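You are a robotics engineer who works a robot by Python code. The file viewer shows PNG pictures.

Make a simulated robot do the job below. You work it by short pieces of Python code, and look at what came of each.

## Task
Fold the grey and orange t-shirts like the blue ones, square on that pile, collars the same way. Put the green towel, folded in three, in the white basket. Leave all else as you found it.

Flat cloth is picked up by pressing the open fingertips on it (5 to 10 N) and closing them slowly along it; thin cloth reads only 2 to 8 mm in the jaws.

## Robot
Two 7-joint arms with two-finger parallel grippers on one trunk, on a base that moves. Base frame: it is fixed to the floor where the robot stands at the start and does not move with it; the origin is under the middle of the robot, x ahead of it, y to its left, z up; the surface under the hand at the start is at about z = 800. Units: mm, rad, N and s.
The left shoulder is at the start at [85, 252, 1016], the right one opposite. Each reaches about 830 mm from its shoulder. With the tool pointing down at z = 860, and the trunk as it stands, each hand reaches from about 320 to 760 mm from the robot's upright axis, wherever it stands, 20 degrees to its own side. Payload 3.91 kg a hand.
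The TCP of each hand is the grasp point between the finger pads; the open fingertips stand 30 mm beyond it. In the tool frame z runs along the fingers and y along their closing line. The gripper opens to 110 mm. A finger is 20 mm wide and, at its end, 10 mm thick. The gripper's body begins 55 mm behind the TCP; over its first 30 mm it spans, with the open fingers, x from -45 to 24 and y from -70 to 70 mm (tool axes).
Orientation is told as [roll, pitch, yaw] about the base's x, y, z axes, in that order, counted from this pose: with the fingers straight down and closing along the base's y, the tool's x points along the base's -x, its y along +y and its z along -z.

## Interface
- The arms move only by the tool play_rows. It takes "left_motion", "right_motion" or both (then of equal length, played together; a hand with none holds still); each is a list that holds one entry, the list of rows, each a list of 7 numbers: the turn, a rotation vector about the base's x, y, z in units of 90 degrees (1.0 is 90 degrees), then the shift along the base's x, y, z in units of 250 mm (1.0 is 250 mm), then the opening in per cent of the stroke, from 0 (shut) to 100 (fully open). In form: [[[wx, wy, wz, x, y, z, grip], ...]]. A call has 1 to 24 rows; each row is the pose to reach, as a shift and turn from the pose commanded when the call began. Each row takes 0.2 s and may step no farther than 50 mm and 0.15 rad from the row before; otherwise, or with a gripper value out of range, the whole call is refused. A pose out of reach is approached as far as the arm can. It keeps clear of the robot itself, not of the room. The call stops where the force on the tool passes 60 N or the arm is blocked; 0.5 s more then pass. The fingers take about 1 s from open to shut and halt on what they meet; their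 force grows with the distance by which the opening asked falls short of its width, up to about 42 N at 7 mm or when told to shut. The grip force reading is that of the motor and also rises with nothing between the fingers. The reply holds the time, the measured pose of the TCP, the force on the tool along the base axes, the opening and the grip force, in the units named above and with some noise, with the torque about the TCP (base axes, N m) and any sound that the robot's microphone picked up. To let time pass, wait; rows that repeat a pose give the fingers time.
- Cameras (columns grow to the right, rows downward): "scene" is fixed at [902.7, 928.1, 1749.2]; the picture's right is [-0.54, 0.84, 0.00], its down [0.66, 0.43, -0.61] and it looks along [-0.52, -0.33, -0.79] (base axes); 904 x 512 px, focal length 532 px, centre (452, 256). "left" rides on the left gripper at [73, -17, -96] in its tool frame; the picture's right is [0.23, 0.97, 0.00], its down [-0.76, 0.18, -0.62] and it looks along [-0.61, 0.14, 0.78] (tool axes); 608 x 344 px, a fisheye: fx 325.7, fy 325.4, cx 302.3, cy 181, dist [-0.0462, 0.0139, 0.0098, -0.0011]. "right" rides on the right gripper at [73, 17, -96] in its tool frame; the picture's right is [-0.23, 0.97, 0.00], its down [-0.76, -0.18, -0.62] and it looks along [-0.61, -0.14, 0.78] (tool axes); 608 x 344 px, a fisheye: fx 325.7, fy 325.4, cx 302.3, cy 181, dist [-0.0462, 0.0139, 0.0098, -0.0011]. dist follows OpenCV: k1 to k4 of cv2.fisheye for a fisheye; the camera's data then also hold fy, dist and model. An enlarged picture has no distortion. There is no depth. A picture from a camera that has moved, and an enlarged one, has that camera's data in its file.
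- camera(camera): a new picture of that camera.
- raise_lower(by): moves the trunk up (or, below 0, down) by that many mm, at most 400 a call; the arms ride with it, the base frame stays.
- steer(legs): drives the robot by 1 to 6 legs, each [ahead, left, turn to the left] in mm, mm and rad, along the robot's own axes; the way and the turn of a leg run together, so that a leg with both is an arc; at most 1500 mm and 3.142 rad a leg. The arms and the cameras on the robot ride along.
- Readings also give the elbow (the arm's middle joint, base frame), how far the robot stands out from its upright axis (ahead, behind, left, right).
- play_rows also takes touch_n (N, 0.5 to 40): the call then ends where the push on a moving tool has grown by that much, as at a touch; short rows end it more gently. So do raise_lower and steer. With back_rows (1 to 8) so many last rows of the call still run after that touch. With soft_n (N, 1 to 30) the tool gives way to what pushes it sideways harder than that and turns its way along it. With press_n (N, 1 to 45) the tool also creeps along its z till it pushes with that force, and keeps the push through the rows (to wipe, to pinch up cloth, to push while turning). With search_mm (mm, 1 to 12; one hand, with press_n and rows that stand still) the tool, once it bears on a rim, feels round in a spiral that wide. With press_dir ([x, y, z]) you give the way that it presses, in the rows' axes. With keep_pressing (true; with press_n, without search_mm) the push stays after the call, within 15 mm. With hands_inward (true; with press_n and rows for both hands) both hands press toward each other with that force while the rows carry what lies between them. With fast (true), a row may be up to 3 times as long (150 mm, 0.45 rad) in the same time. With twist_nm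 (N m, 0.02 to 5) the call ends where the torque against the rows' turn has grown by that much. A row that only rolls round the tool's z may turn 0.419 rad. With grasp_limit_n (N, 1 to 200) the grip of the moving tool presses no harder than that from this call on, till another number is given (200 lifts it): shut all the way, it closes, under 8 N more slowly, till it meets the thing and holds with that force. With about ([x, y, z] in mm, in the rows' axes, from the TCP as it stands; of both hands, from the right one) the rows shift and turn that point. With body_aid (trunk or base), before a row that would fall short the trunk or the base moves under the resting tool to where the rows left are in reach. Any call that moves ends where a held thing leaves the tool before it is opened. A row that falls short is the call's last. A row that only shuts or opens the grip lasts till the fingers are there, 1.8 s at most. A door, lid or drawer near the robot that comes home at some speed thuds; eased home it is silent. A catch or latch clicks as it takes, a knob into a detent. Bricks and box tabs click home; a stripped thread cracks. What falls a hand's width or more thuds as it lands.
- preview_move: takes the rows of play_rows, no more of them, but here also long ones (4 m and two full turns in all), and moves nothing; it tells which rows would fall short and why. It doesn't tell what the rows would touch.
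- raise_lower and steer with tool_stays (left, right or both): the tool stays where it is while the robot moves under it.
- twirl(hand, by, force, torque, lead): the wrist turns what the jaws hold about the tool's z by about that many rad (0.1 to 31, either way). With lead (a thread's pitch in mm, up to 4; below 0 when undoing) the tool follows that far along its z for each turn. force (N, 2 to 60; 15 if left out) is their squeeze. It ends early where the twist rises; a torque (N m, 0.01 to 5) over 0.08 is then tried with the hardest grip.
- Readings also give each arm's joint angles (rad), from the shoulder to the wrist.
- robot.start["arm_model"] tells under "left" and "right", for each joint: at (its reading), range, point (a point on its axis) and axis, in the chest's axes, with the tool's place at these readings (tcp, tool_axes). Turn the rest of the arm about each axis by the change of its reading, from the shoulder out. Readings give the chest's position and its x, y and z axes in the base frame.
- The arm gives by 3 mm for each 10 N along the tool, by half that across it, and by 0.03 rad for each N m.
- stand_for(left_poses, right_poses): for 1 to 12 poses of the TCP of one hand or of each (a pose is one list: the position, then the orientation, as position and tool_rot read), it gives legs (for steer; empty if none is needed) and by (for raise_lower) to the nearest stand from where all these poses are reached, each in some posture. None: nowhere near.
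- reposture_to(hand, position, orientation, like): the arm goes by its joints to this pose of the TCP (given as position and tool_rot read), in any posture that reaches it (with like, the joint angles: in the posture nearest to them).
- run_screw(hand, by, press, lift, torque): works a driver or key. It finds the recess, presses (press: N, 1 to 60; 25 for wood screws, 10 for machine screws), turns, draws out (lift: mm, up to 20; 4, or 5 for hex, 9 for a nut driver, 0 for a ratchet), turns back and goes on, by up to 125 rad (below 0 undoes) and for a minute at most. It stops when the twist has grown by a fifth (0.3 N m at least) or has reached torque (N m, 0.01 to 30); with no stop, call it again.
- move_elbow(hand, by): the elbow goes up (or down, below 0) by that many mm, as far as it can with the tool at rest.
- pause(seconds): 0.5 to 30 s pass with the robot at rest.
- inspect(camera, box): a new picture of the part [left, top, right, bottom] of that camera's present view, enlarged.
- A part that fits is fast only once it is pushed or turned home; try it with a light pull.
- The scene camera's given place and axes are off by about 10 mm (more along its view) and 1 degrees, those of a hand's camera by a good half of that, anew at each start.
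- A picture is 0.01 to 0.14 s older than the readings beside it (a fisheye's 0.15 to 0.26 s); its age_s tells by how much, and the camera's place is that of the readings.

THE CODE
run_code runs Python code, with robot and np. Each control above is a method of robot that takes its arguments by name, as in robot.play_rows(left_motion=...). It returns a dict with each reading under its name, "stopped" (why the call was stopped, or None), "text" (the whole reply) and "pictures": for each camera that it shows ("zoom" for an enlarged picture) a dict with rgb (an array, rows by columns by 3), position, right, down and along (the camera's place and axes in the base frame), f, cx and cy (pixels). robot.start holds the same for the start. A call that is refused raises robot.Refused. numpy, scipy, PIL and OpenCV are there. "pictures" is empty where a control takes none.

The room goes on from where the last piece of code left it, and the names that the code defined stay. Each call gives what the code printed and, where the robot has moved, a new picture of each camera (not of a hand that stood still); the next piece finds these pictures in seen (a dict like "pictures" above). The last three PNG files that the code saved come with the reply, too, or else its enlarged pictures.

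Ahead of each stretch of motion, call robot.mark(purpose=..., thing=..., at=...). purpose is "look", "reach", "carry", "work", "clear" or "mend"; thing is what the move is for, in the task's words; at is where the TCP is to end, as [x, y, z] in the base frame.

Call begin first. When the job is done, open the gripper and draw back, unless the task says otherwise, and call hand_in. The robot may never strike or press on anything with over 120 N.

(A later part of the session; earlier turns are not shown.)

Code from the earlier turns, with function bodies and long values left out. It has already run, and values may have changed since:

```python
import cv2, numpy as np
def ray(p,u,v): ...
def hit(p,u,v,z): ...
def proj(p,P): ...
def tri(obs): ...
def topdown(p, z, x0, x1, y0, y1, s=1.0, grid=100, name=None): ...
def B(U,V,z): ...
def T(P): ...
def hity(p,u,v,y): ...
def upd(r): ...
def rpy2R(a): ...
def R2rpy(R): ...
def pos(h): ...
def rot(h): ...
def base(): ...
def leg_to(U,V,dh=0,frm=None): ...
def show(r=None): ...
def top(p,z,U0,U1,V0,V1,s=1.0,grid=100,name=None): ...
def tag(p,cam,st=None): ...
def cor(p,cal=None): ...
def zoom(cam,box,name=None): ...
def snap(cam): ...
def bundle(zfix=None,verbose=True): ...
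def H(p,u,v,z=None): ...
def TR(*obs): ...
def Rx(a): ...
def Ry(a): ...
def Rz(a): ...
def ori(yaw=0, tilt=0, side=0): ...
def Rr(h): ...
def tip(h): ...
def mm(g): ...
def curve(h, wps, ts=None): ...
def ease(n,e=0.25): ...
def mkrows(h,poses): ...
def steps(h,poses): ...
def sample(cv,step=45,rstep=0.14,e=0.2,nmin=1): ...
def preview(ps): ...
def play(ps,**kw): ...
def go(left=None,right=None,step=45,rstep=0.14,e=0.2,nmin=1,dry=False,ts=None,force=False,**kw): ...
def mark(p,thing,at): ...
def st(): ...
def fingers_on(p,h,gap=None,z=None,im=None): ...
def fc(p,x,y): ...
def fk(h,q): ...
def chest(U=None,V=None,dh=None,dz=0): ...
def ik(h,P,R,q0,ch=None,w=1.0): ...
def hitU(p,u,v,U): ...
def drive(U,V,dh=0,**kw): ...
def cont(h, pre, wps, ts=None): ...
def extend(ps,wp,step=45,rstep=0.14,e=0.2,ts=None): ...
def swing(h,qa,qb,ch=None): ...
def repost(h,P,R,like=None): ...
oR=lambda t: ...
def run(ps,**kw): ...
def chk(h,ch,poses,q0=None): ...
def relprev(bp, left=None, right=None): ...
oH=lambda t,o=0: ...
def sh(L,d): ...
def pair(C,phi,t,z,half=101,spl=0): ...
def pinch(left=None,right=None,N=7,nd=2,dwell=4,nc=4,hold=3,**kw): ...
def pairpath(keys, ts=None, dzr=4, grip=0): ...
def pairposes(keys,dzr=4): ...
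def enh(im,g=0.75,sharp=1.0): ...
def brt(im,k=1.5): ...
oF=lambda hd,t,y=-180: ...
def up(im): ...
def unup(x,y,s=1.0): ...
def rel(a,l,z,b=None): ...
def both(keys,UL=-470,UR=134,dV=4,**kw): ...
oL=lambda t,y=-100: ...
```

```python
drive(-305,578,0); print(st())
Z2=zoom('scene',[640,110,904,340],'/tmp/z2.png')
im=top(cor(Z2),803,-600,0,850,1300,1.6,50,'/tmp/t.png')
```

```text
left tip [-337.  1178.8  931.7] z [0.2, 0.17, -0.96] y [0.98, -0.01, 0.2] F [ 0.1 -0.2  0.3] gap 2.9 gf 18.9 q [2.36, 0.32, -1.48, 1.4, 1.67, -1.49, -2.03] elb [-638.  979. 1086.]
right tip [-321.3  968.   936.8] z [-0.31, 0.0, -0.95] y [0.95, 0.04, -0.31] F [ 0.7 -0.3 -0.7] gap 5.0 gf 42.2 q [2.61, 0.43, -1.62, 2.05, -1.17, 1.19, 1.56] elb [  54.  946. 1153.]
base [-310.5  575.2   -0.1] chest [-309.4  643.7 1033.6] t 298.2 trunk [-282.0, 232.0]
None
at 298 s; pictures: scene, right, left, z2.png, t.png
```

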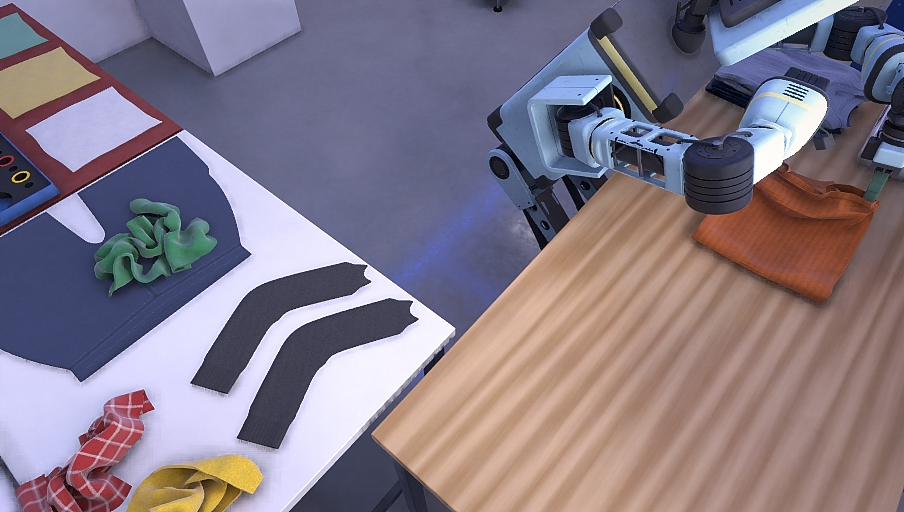

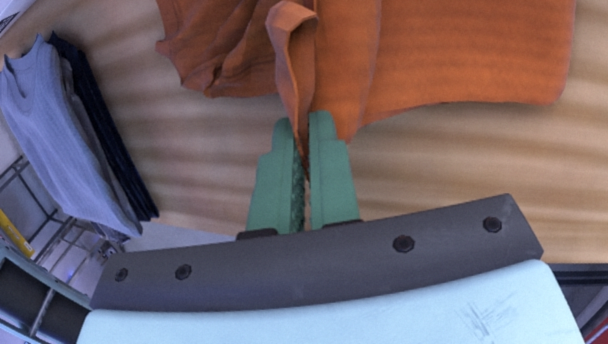

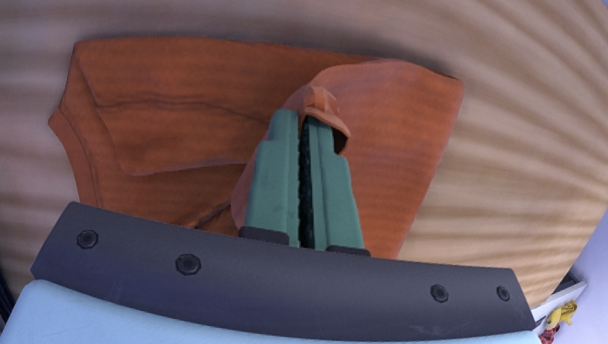

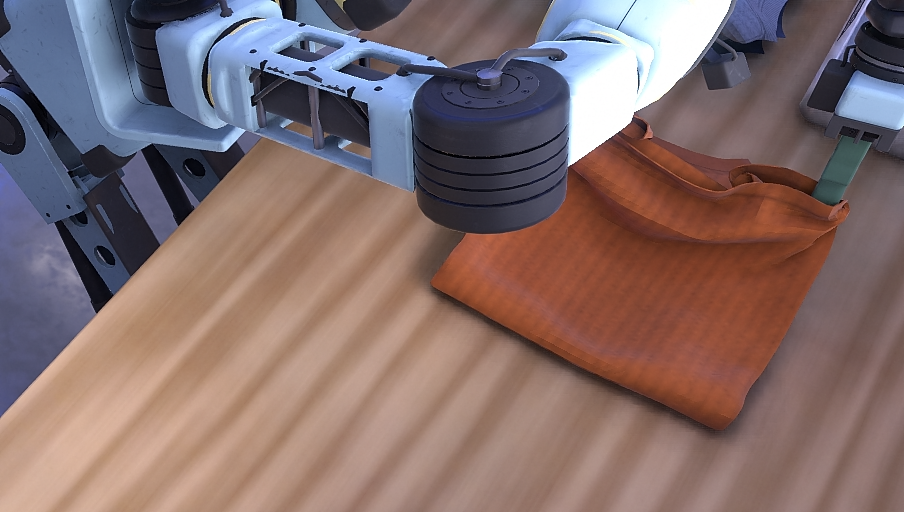

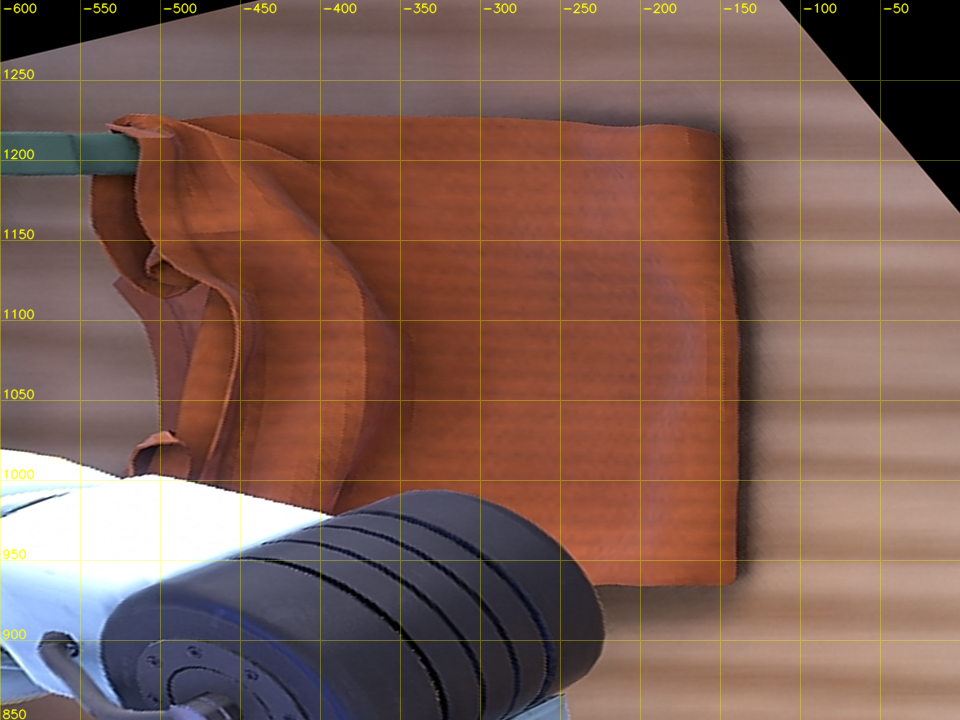

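```python
go(left=[((-385,1181,898),oH(15,8)),((-424,1182,845),oH(20,6))],right=[((-370,964,900),oH(-14,0)),((-408,962,848),oH(-10,0))],step=22); print(st())
Lc=snap('left'); Rc=snap('right')
top(cor(Lc),806,-580,-100,1000,1280,1.8,25,'/tmp/tl.png'); top(cor(Rc),806,-580,-100,860,1140,1.8,25,'/tmp/tr.png')
Z2=zoom('scene',[640,110,904,340])
im=top(cor(Z2),808,-600,0,850,1300,1.6,50,'/tmp/t.png')
```

```text
NOTE ["left joints allow a turn about the tool's z of: [0.698, -5.236]", "right joints allow a turn about the tool's z of: [1.571, -4.712]"]
left tip [-424.7 1181.8  844.6] z [0.34, 0.1, -0.93] y [0.94, -0.0, 0.35] F [-0.   0.1  0.7] gap 2.9 gf 19.3 q [2.16, 0.6, -1.47, 1.52, 1.69, -1.33, -2.21] elb [-727.  952. 1021.]
right tip [-409.5  961.9  847.7] z [-0.17, 0.0, -0.98] y [0.98, 0.04, -0.17] F [ 1.  -0.4 -0.3] gap 5.0 gf 42.0 q [2.53, 0.05, -1.77, 1.83, -1.29, 1.15, 1.68] elb [ -71.  975. 1133.]
base [-310.8  575.1   -0.1] chest [-310.2  643.8 1033. ] t 302.9 trunk [-282.0, 232.0]
None
at 303 s; pictures: scene, right, left, tl.png, tr.png, t.png
```

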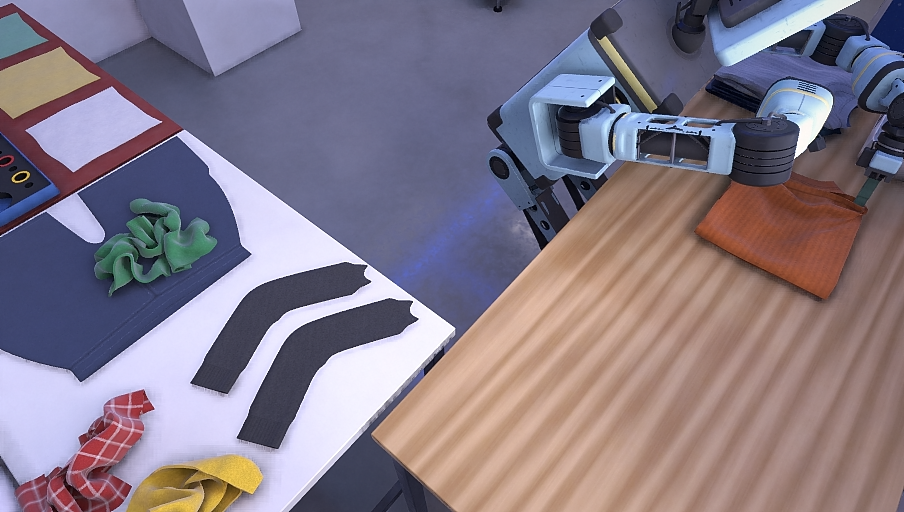

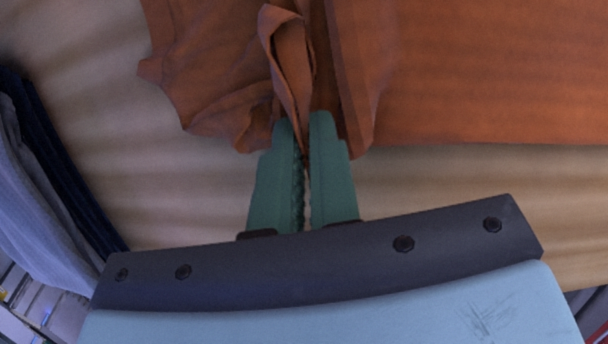

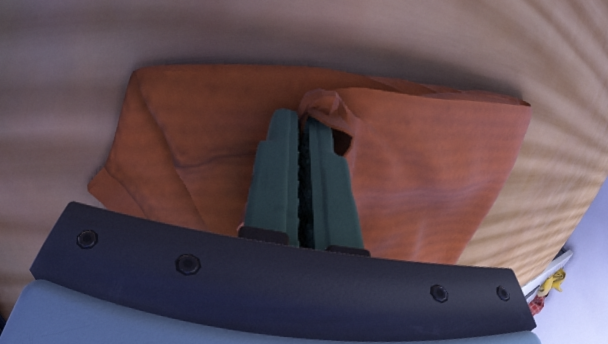

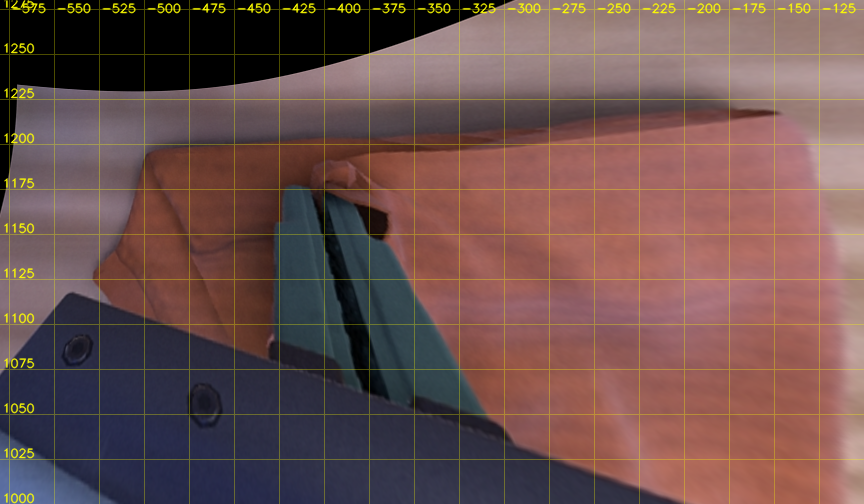

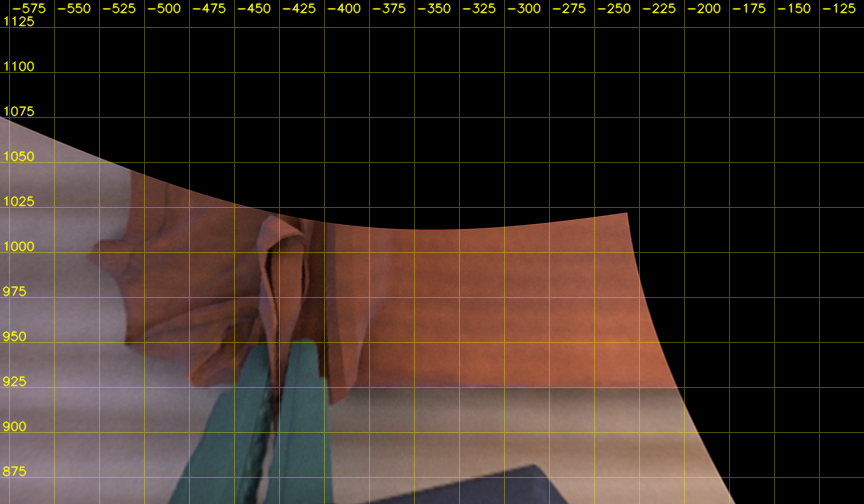

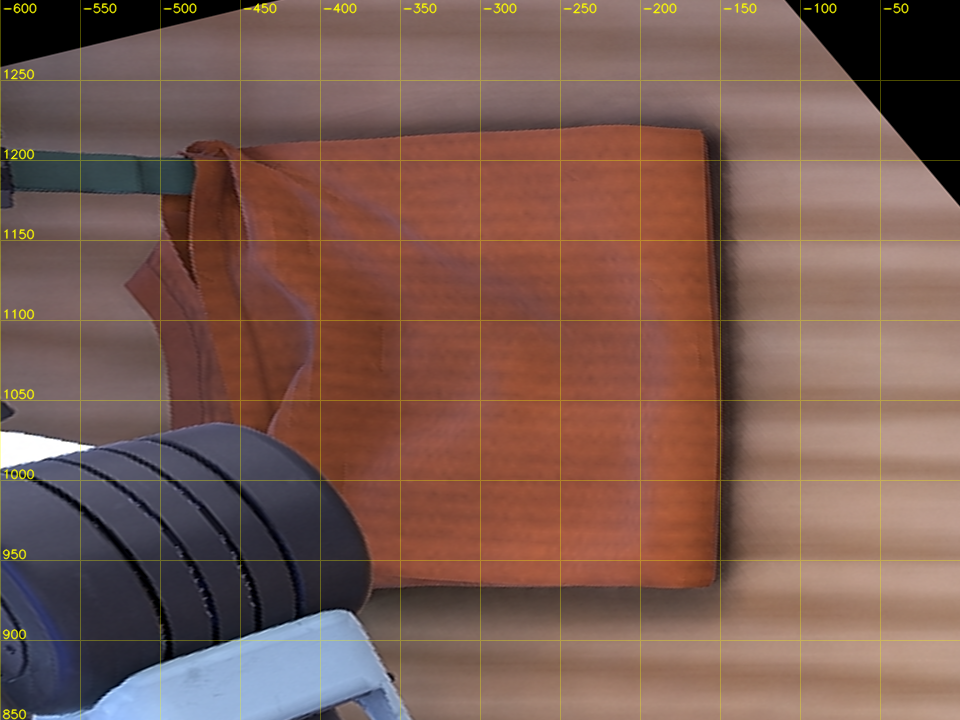

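```python
go(left=[((-448,1181,838),oH(22,6)),((-460,1181,826),oH(24,6))],right=[((-434,962,843),oH(-10,0)),((-447,962,835),oH(-10,0))],step=14); print(st())
Lc=snap('left'); Rc=snap('right')
top(cor(Lc),806,-580,-100,1000,1280,1.8,25,'/tmp/tl.png')
Z2=zoom('scene',[660,130,904,330],'/tmp/z2.png')
im=top(cor(Z2),808,-600,0,850,1300,1.6,50,'/tmp/t.png')
```

```text
NOTE ["left joints allow a turn about the tool's z of: [0.698, -5.411]", "right joints allow a turn about the tool's z of: [1.396, -4.712]"]
left tip [-460.1 1180.8  826.6] z [0.4, 0.1, -0.91] y [0.92, -0.01, 0.4] F [0.2 0.  0.8] gap 2.9 gf 18.6 q [2.09, 0.71, -1.43, 1.55, 1.71, -1.28, -2.31] elb [-756.  933. 1003.]
right tip [-446.4  962.   834.8] z [-0.17, 0.0, -0.99] y [0.98, 0.04, -0.17] F [ 1.2 -0.6  0.3] gap 5.0 gf 42.0 q [2.5, -0.06, -1.77, 1.72, -1.3, 1.14, 1.68] elb [-108.  975. 1121.]
base [-310.7  575.1   -0.1] chest [-310.   643.7 1033. ] t 304.7 trunk [-282.0, 232.0]
None
at 305 s; pictures: scene, right, left, tl.png, z2.png, t.png
```

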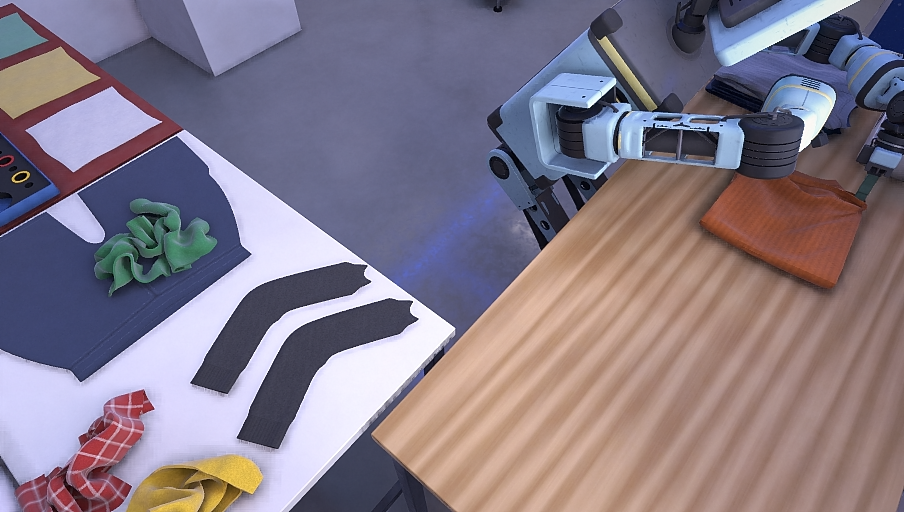

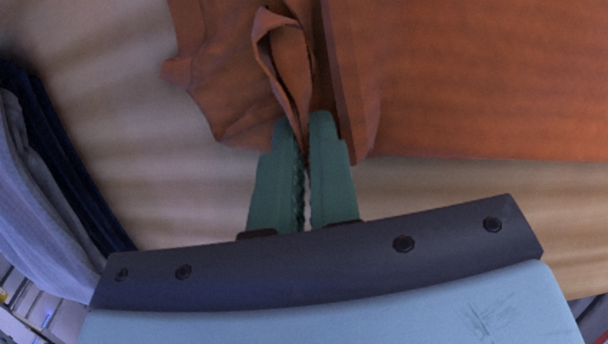

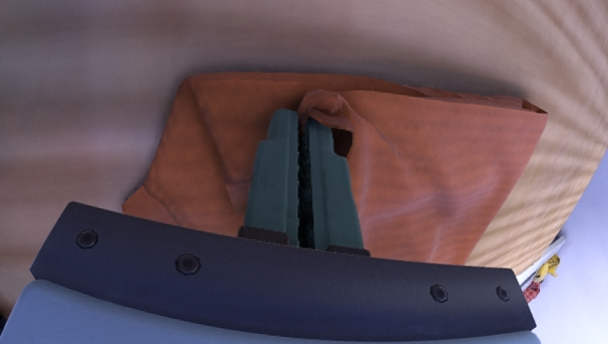

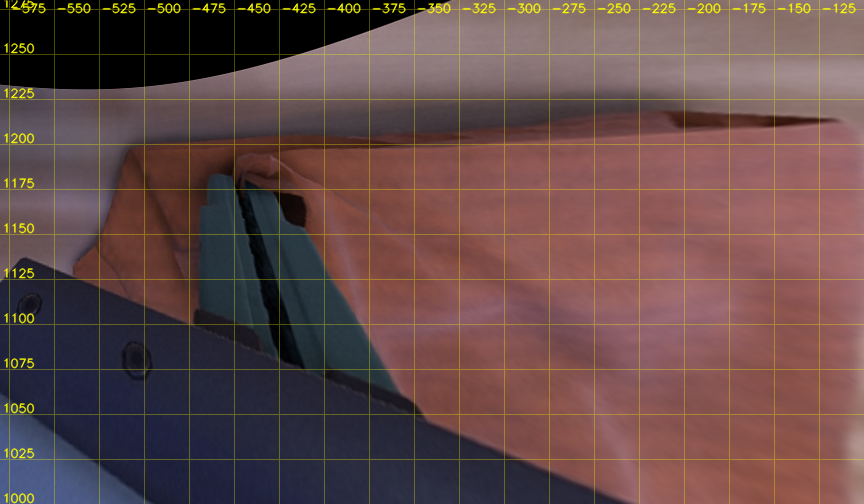

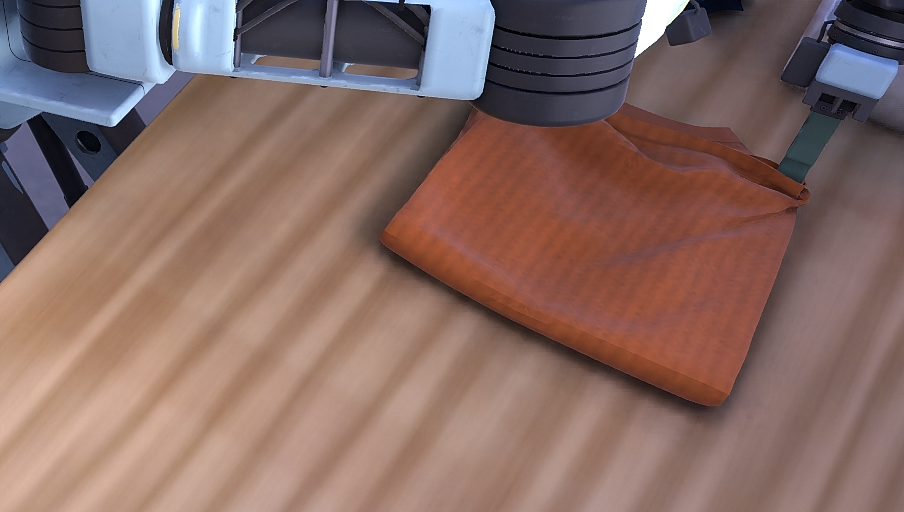

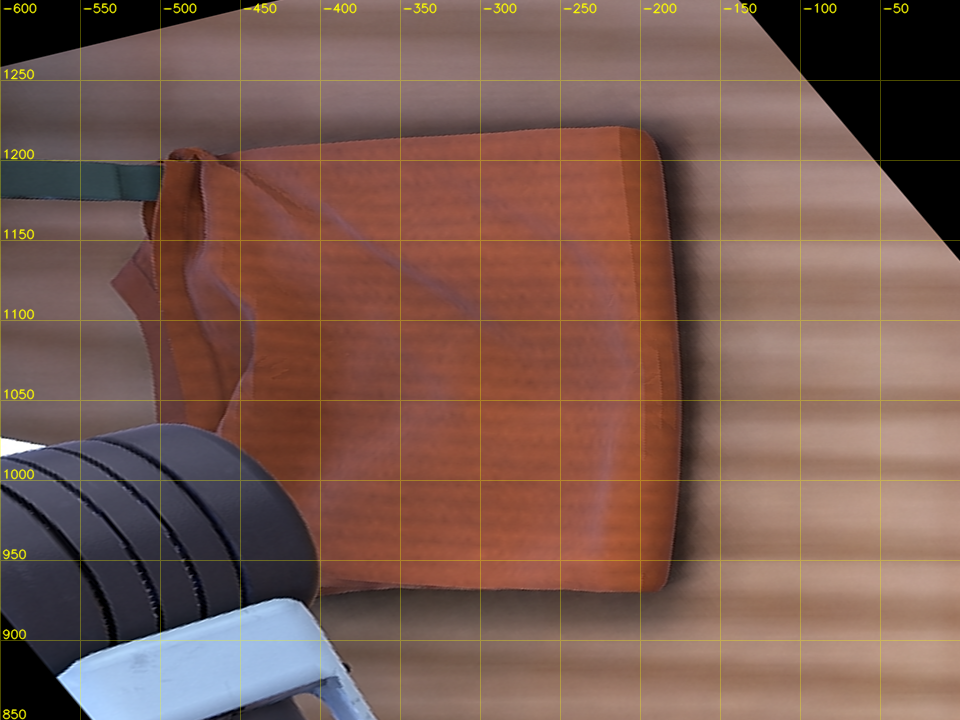

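```python
mark('clear','orange t-shirt',(-330,1178,900))
ps={'left':[((-463,1181,829),oH(22,6),mm(18)),((-475,1181,829),oH(20,6),mm(22)),((-492,1181,829),oH(18,6),mm(22)),((-506,1181,833),oH(16,6),mm(22)),((-510,1181,856),oH(13,6),mm(24))],
    'right':[((-450,962,838),oH(-10,0),mm(18)),((-462,962,838),oH(-10,0),mm(22)),((-478,962,838),oH(-11,0),mm(22)),((-492,962,841),oH(-13,0),mm(22)),((-496,962,863),oH(-15,0),mm(24))]}
ps={h:[(np.array(p,float),R,g) for p,R,g in v] for h,v in ps.items()}
(PL,RL),(PR,RR)=pair((-335,1062),0,-20,880,106)
ps=extend(ps,dict(left=[((-450,1175,905),oH(0,4),mm(34)),(PL,RL,mm(44))],right=[((-445,960,908),oH(-18,0),mm(34)),(PR+[0,0,4],RR,mm(44))]),ts=[0,1,2])
run(ps); print(st())
Z2=zoom('scene',[660,130,904,330],'/tmp/z2.png')
im=top(cor(Z2),812,-600,0,850,1300,1.6,50,'/tmp/t.png')
```

```text
NOTE ["left joints allow a turn about the tool's z of: [0.873, -5.061]", "right joints allow a turn about the tool's z of: [1.571, -4.712]"]
left tip [-334.8 1167.8  880.2] z [-0.34, -0.0, -0.94] y [0.94, 0.0, -0.34] F [-0.5 -0.2  0.8] gap 43.9 gf 0.0 q [2.35, -0.07, -1.67, 0.97, 1.6, -1.88, -2.14] elb [-509.  985. 1078.]
right tip [-335.   955.9  884. ] z [-0.34, 0.0, -0.94] y [0.94, -0.0, -0.34] F [ 0.4  0.  -0.5] gap 42.8 gf 0.1 q [2.52, 0.41, -1.69, 2.13, -1.33, 1.08, 1.7] elb [  46.  960. 1127.]
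base [-310.8  575.1   -0.1] chest [-310.   643.5 1034. ] t 308.4 trunk [-282.0, 232.0]
None
at 308 s; pictures: scene, right, left, z2.png, t.png
```

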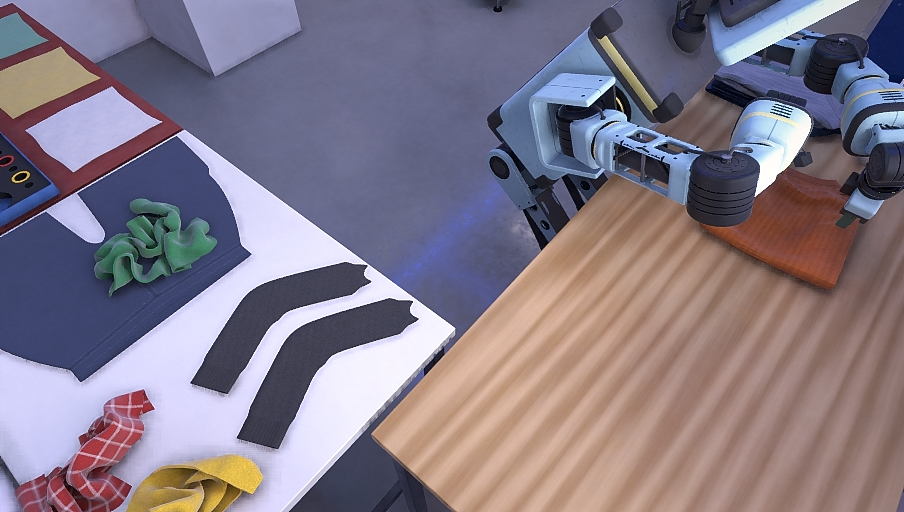

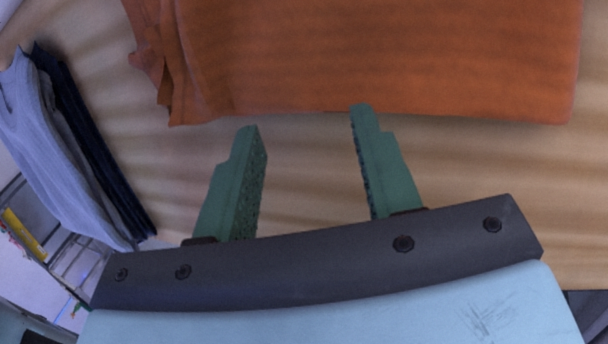

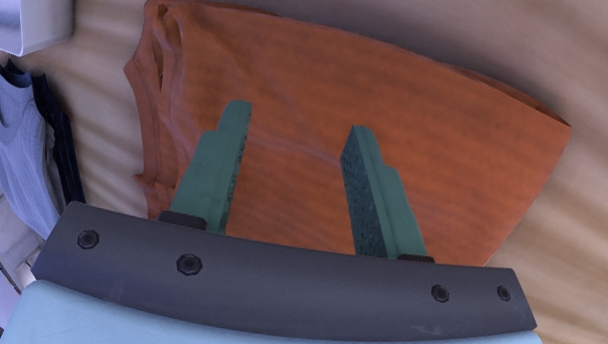

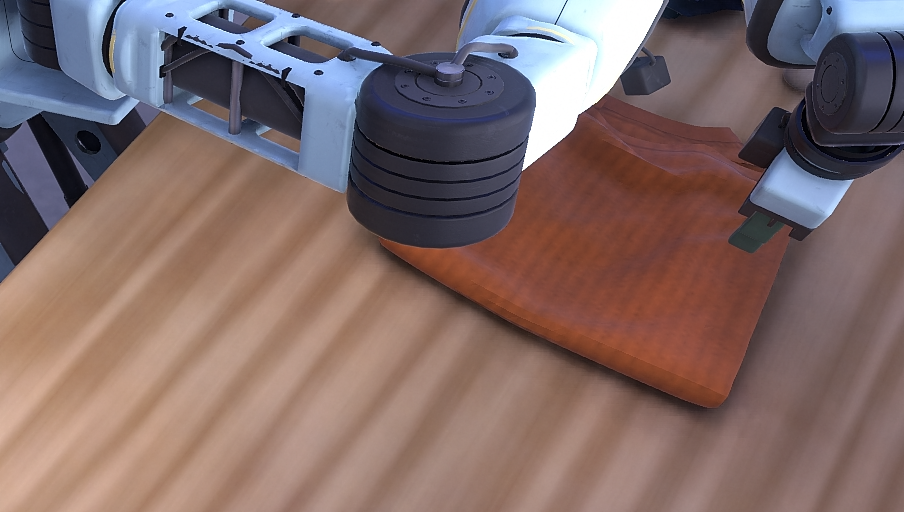

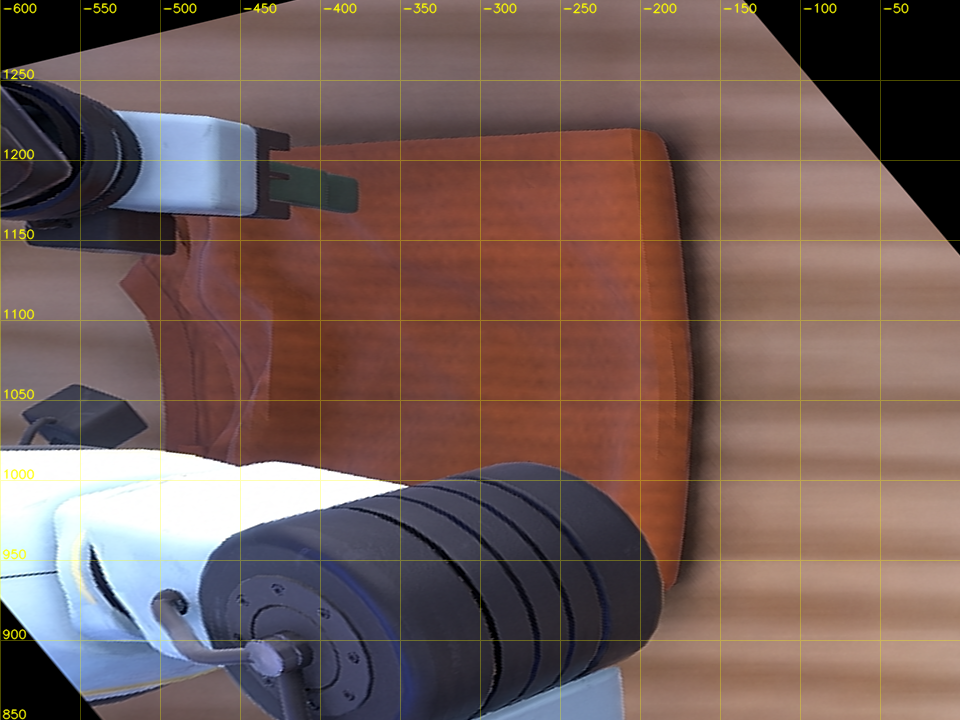

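```python
mark('reach','orange t-shirt fold edge',(-190,1180,813))
drive(-168,589,0); print(st())
Lc=snap('left'); Rc=snap('right')
top(cor(Lc),815,-300,-100,1080,1260,4,25,'/tmp/tl.png'); top(cor(Rc),815,-300,-100,880,1060,4,25,'/tmp/tr.png');
```

```text
left tip [-194.  1182.2  880.4] z [-0.34, -0.01, -0.94] y [0.94, 0.0, -0.34] F [-0.4 -0.1  0.6] gap 43.9 gf 0.0 q [2.35, -0.07, -1.67, 0.97, 1.6, -1.88, -2.14] elb [-368. 1000. 1078.]
right tip [-193.   970.1  884.2] z [-0.34, -0.0, -0.94] y [0.94, 0.0, -0.34] F [ 0.6 -0.2 -0.3] gap 42.8 gf 0.1 q [2.52, 0.41, -1.69, 2.13, -1.33, 1.08, 1.7] elb [ 189.  975. 1127.]
base [-169.7  593.     0.2] chest [-167.2  658.  1033.9] t 310.6 trunk [-283.0, 231.0]
None
at 311 s; pictures: scene, right, left, tl.png, tr.png
```

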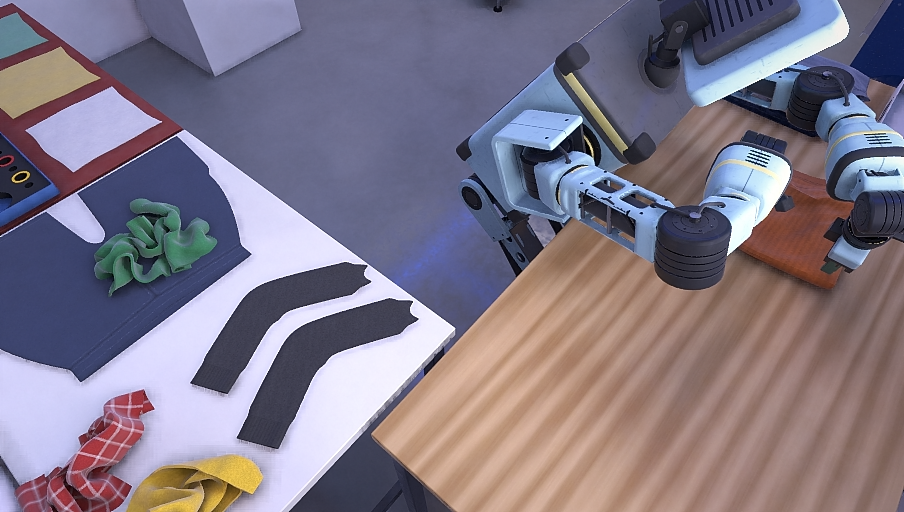

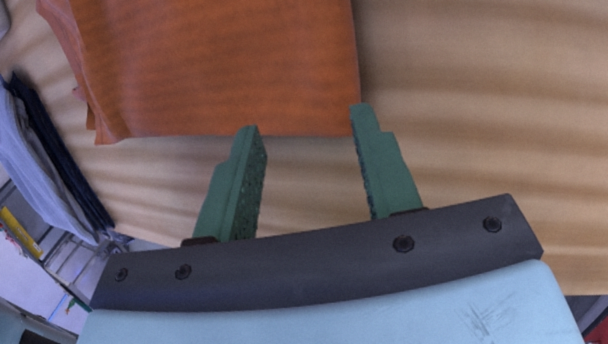

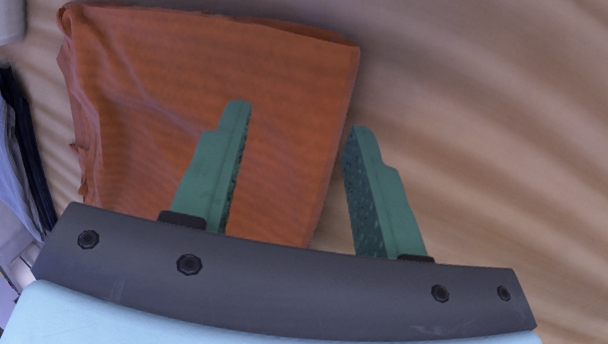

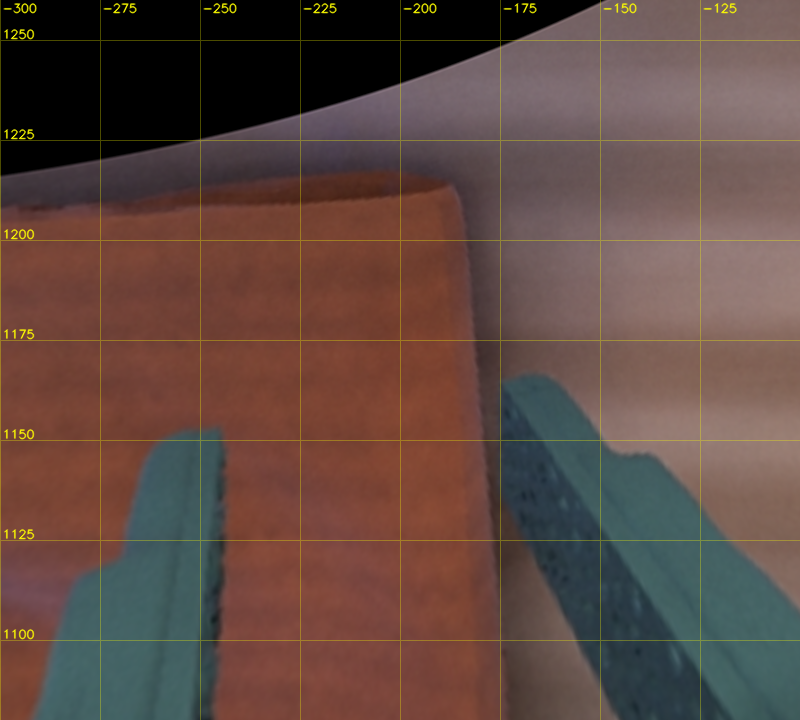

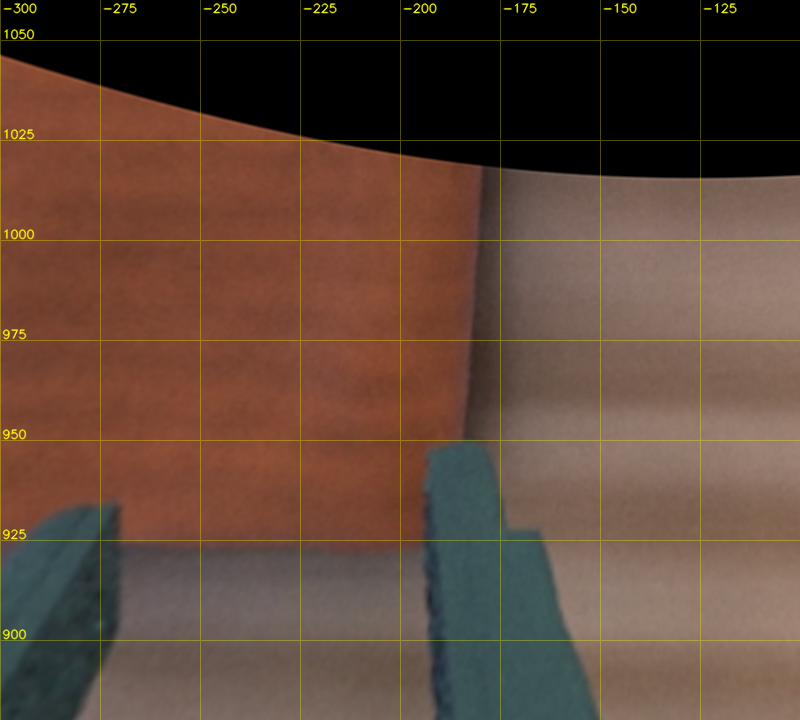

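```python
(PL,RL),(PR,RR)=pair((-199,1071),0,-20,813,110)
go(left=[(PL+[7,0,26],RL,mm(46))],right=[(PR+[7,0,30],RR,mm(46))],step=25)
pinch(left=dict(at=PL,shift=(0,0,-4),lead=1,last=20),right=dict(at=PR+[0,0,4],shift=(0,0,-4),lead=1,last=20),N=6); print(st())
```

```text
NOTE ["left joints allow a turn about the tool's z of: [0.873, -5.061]", "right joints allow a turn about the tool's z of: [1.222, -4.712]"]
NOTE ["left joints allow a turn about the tool's z of: [0.873, -5.061]", "right joints allow a turn about the tool's z of: [1.222, -4.712]"]
left tip [-202.5 1180.9  804.3] z [-0.35, -0.0, -0.94] y [0.94, 0.0, -0.35] F [-1.5 -0.4  9.5] gap 8.3 gf 35.2 q [2.26, -0.04, -1.78, 1.03, 1.59, -1.74, -2.1] elb [-376. 1005. 1046.]
right tip [-201.7  961.3  811.3] z [-0.35, 0.0, -0.94] y [0.94, 0.0, -0.35] F [-1.5 -0.1  9.6] gap 8.3 gf 34.4 q [2.4, 0.36, -1.81, 2.16, -1.56, 0.97, 1.8] elb [ 174.  990. 1089.]
base [-169.4  593.1    0.2] chest [-167.3  657.2 1033.9] t 315.6 trunk [-283.0, 231.0]
None
at 316 s; pictures: scene, right, left
```

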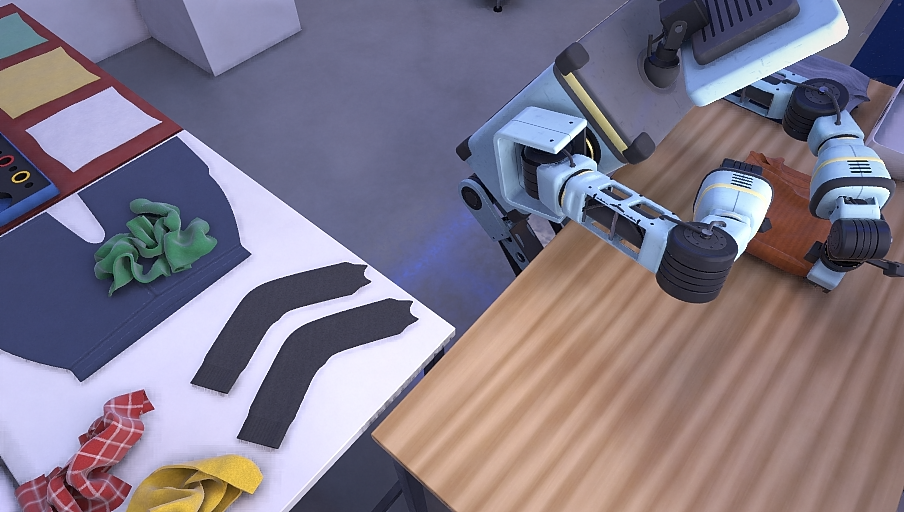

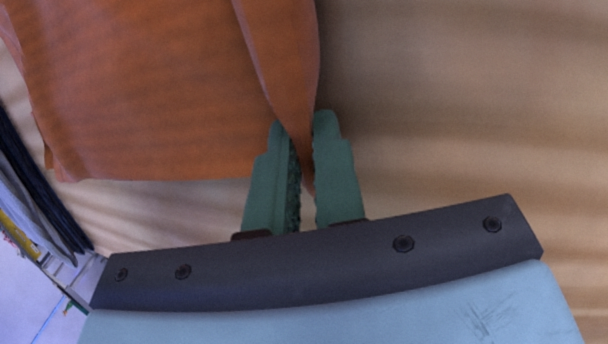

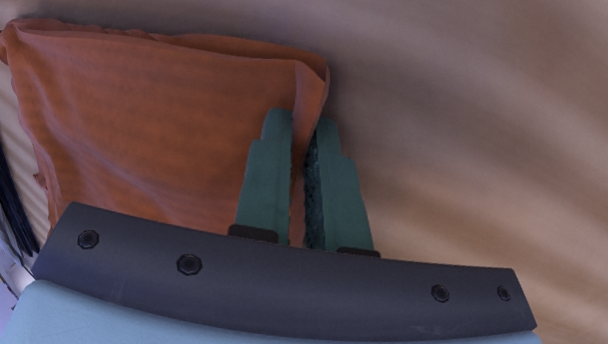

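```python
mark('carry','orange t-shirt',(-809,757,884))
keys=[(-202,1071,0,-20,806,110),(-220,1075,8,-10,872,110),(-233,1109,35,5,964,110),(-209,1168,72,25,1068,110),(-171,1238,90,58,1232,110)]
cv=pairpath(keys)
ps=go(**cv,dry=True)
```

```text
rows 21 every row is in reach
at 316 s; pictures: scene
```

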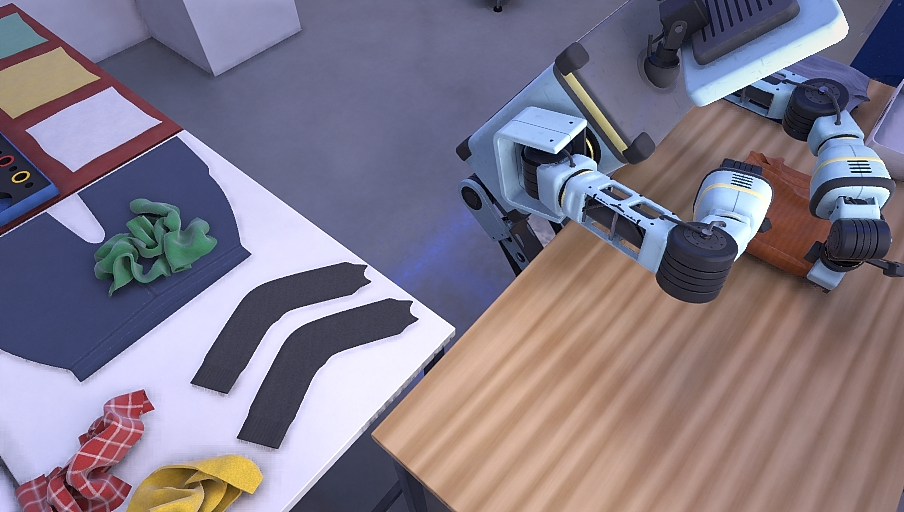

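```python
play(ps); print(st())
Z2=zoom('scene',[700,60,904,340],'/tmp/z2.png')
```

```text
NOTE ["left joints allow a turn about the tool's z of: [2.443, -4.014]", "right joints allow a turn about the tool's z of: [4.014, -2.443]"]
left tip [-280.3 1238.1 1227.4] z [-0.01, 0.85, -0.53] y [0.0, 0.53, 0.85] F [ 0.  -0.2 -0.1] gap 6.8 gf 28.9 q [2.72, 0.41, -1.33, 1.48, 1.14, -1.57, -0.56] elb [-526.  941. 1193.]
right tip [ -60.4 1238.4 1232.3] z [0.0, 0.86, -0.52] y [0.0, 0.52, 0.86] F [ 0.2 -0.4 -1.2] gap 6.8 gf 28.3 q [2.71, 0.39, -1.31, 1.46, -2.02, 1.58, -0.56] elb [ 185.  945. 1193.]
base [-169.4  593.1    0.2] chest [-167.3  658.2 1034.3] t 324.1 trunk [-283.0, 231.0]
None
at 324 s; pictures: scene, right, left, z2.png
```

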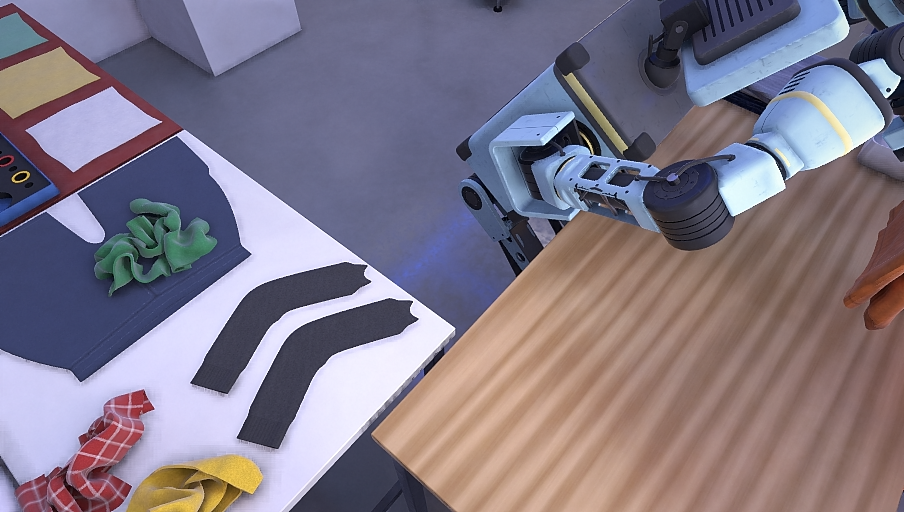

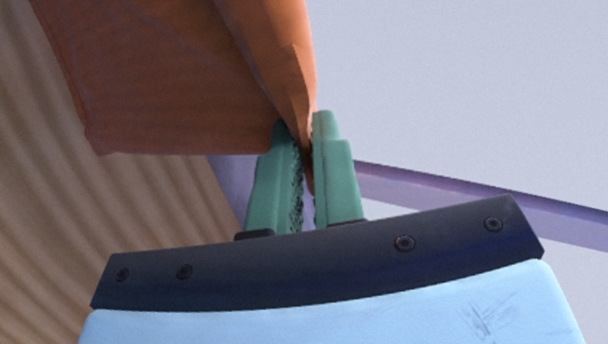

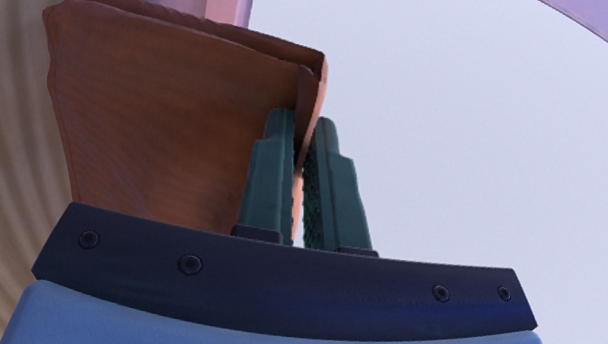

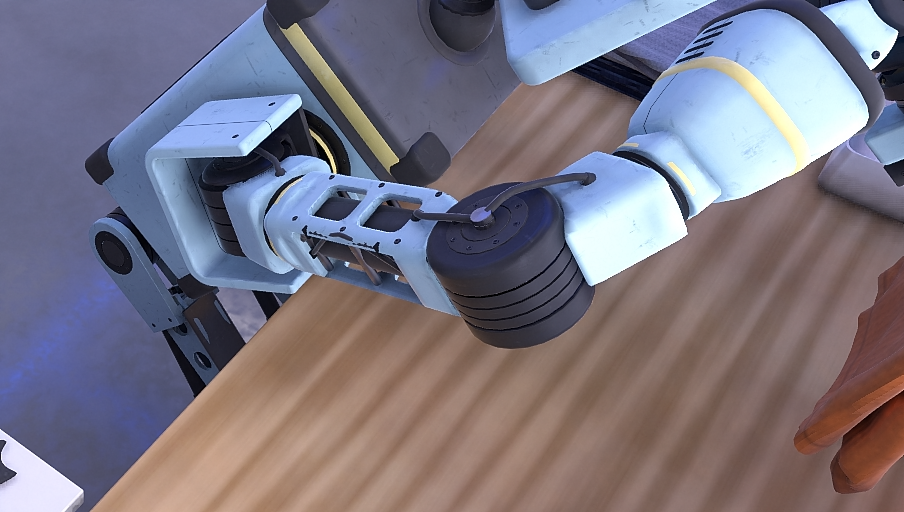

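```python
drive(-809,240,0); print(st())
Z2=zoom('scene',[680,0,904,180],'/tmp/z2.png')
```

```text
left tip [-925.1  876.5 1227.6] z [-0.01, 0.85, -0.52] y [-0.0, 0.52, 0.85] F [ 0.1 -0.2 -0.2] gap 6.8 gf 28.8 q [2.72, 0.41, -1.33, 1.48, 1.14, -1.57, -0.56] elb [-1169.   578.  1193.]
right tip [-705.   878.3 1231.7] z [-0.0, 0.86, -0.52] y [-0.0, 0.52, 0.86] F [ 0.5  0.1 -1. ] gap 6.8 gf 28.5 q [2.71, 0.39, -1.31, 1.47, -2.02, 1.58, -0.56] elb [-458.  586. 1193.]
base [-809.3  226.6    0.7] chest [-808.4  297.2 1034.1] t 331.2 trunk [-283.0, 231.0]
None
at 331 s; pictures: scene, right, left, z2.png
```

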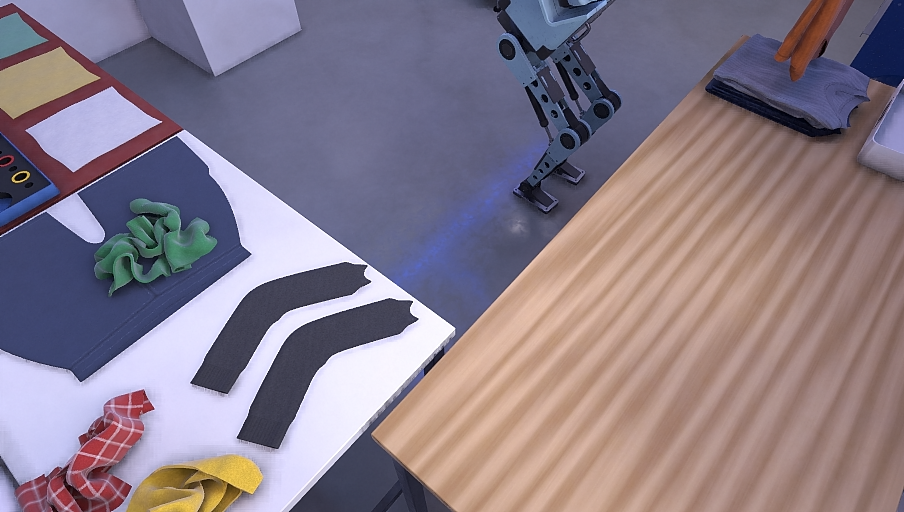

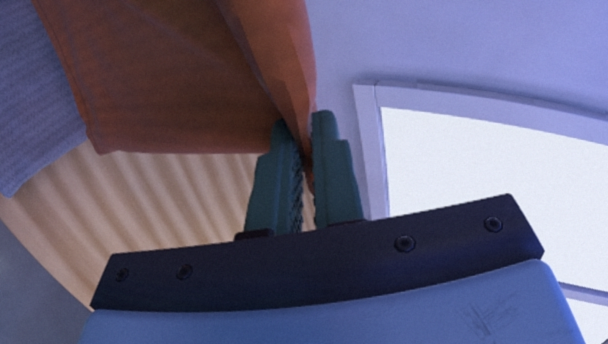

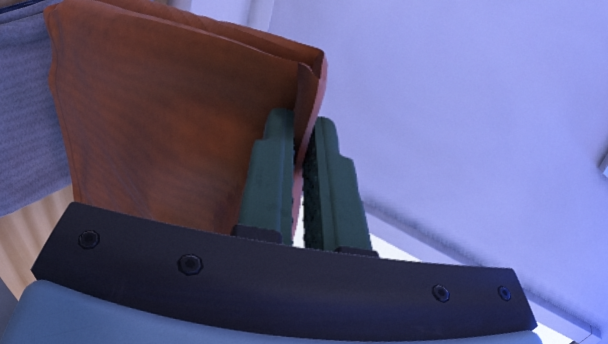

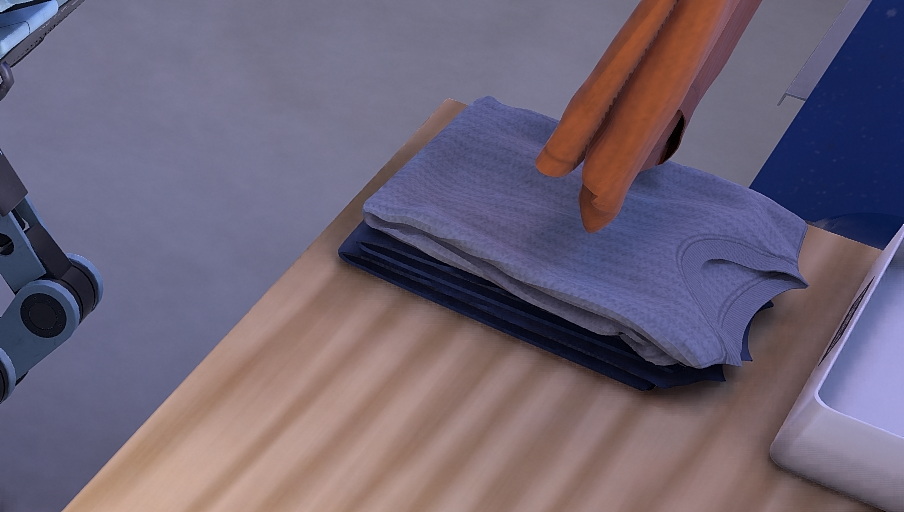

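```python
for nm,(u,v),U in [('low tip',(592,233),-690),('fold end',(600,200),-680),('hem corner',(553,177),-675),('hem c2',(537,165),-675),('collar',(665,163),-820)]:
    print(nm,np.round(hitU(Z2,u,v,U)))
for nm,(u,v),U in [('grey near fold corner',(365,210),-680),('grey mid side',(520,272),-675),('grey collar tip',(741,366),-735),('grey far tip',(807,288),-885),('blue fold corner',(340,255),-672),('blue shoulder',(655,388),-672),('blue tip',(752,360),-735)]:
    print(nm,np.round(hitU(Z2,u,v,U)))
Z3=zoom('scene',[760,0,880,90],'/tmp/z3.png')
ZL=zoom('left',[20,0,260,230],'/tmp/zl.png'); ZR=zoom('right',[0,0,240,230],'/tmp/zr.png')
```

```text
low tip [-690.  919.  907.]
fold end [-680.  912.  943.]
hem corner [-675.  869.  950.]
hem c2 [-675.  852.  955.]
collar [-820.  934.  920.]
grey near fold corner [-680.  731.  854.]
grey mid side [-675.  883.  857.]
grey collar tip [-735. 1085.  815.]
grey far tip [-885. 1097.  821.]
blue fold corner [-672.  728.  805.]
blue shoulder [-672. 1035.  803.]
blue tip [-735. 1089.  824.]
at 332 s; pictures: z3.png, zl.png, zr.png
```

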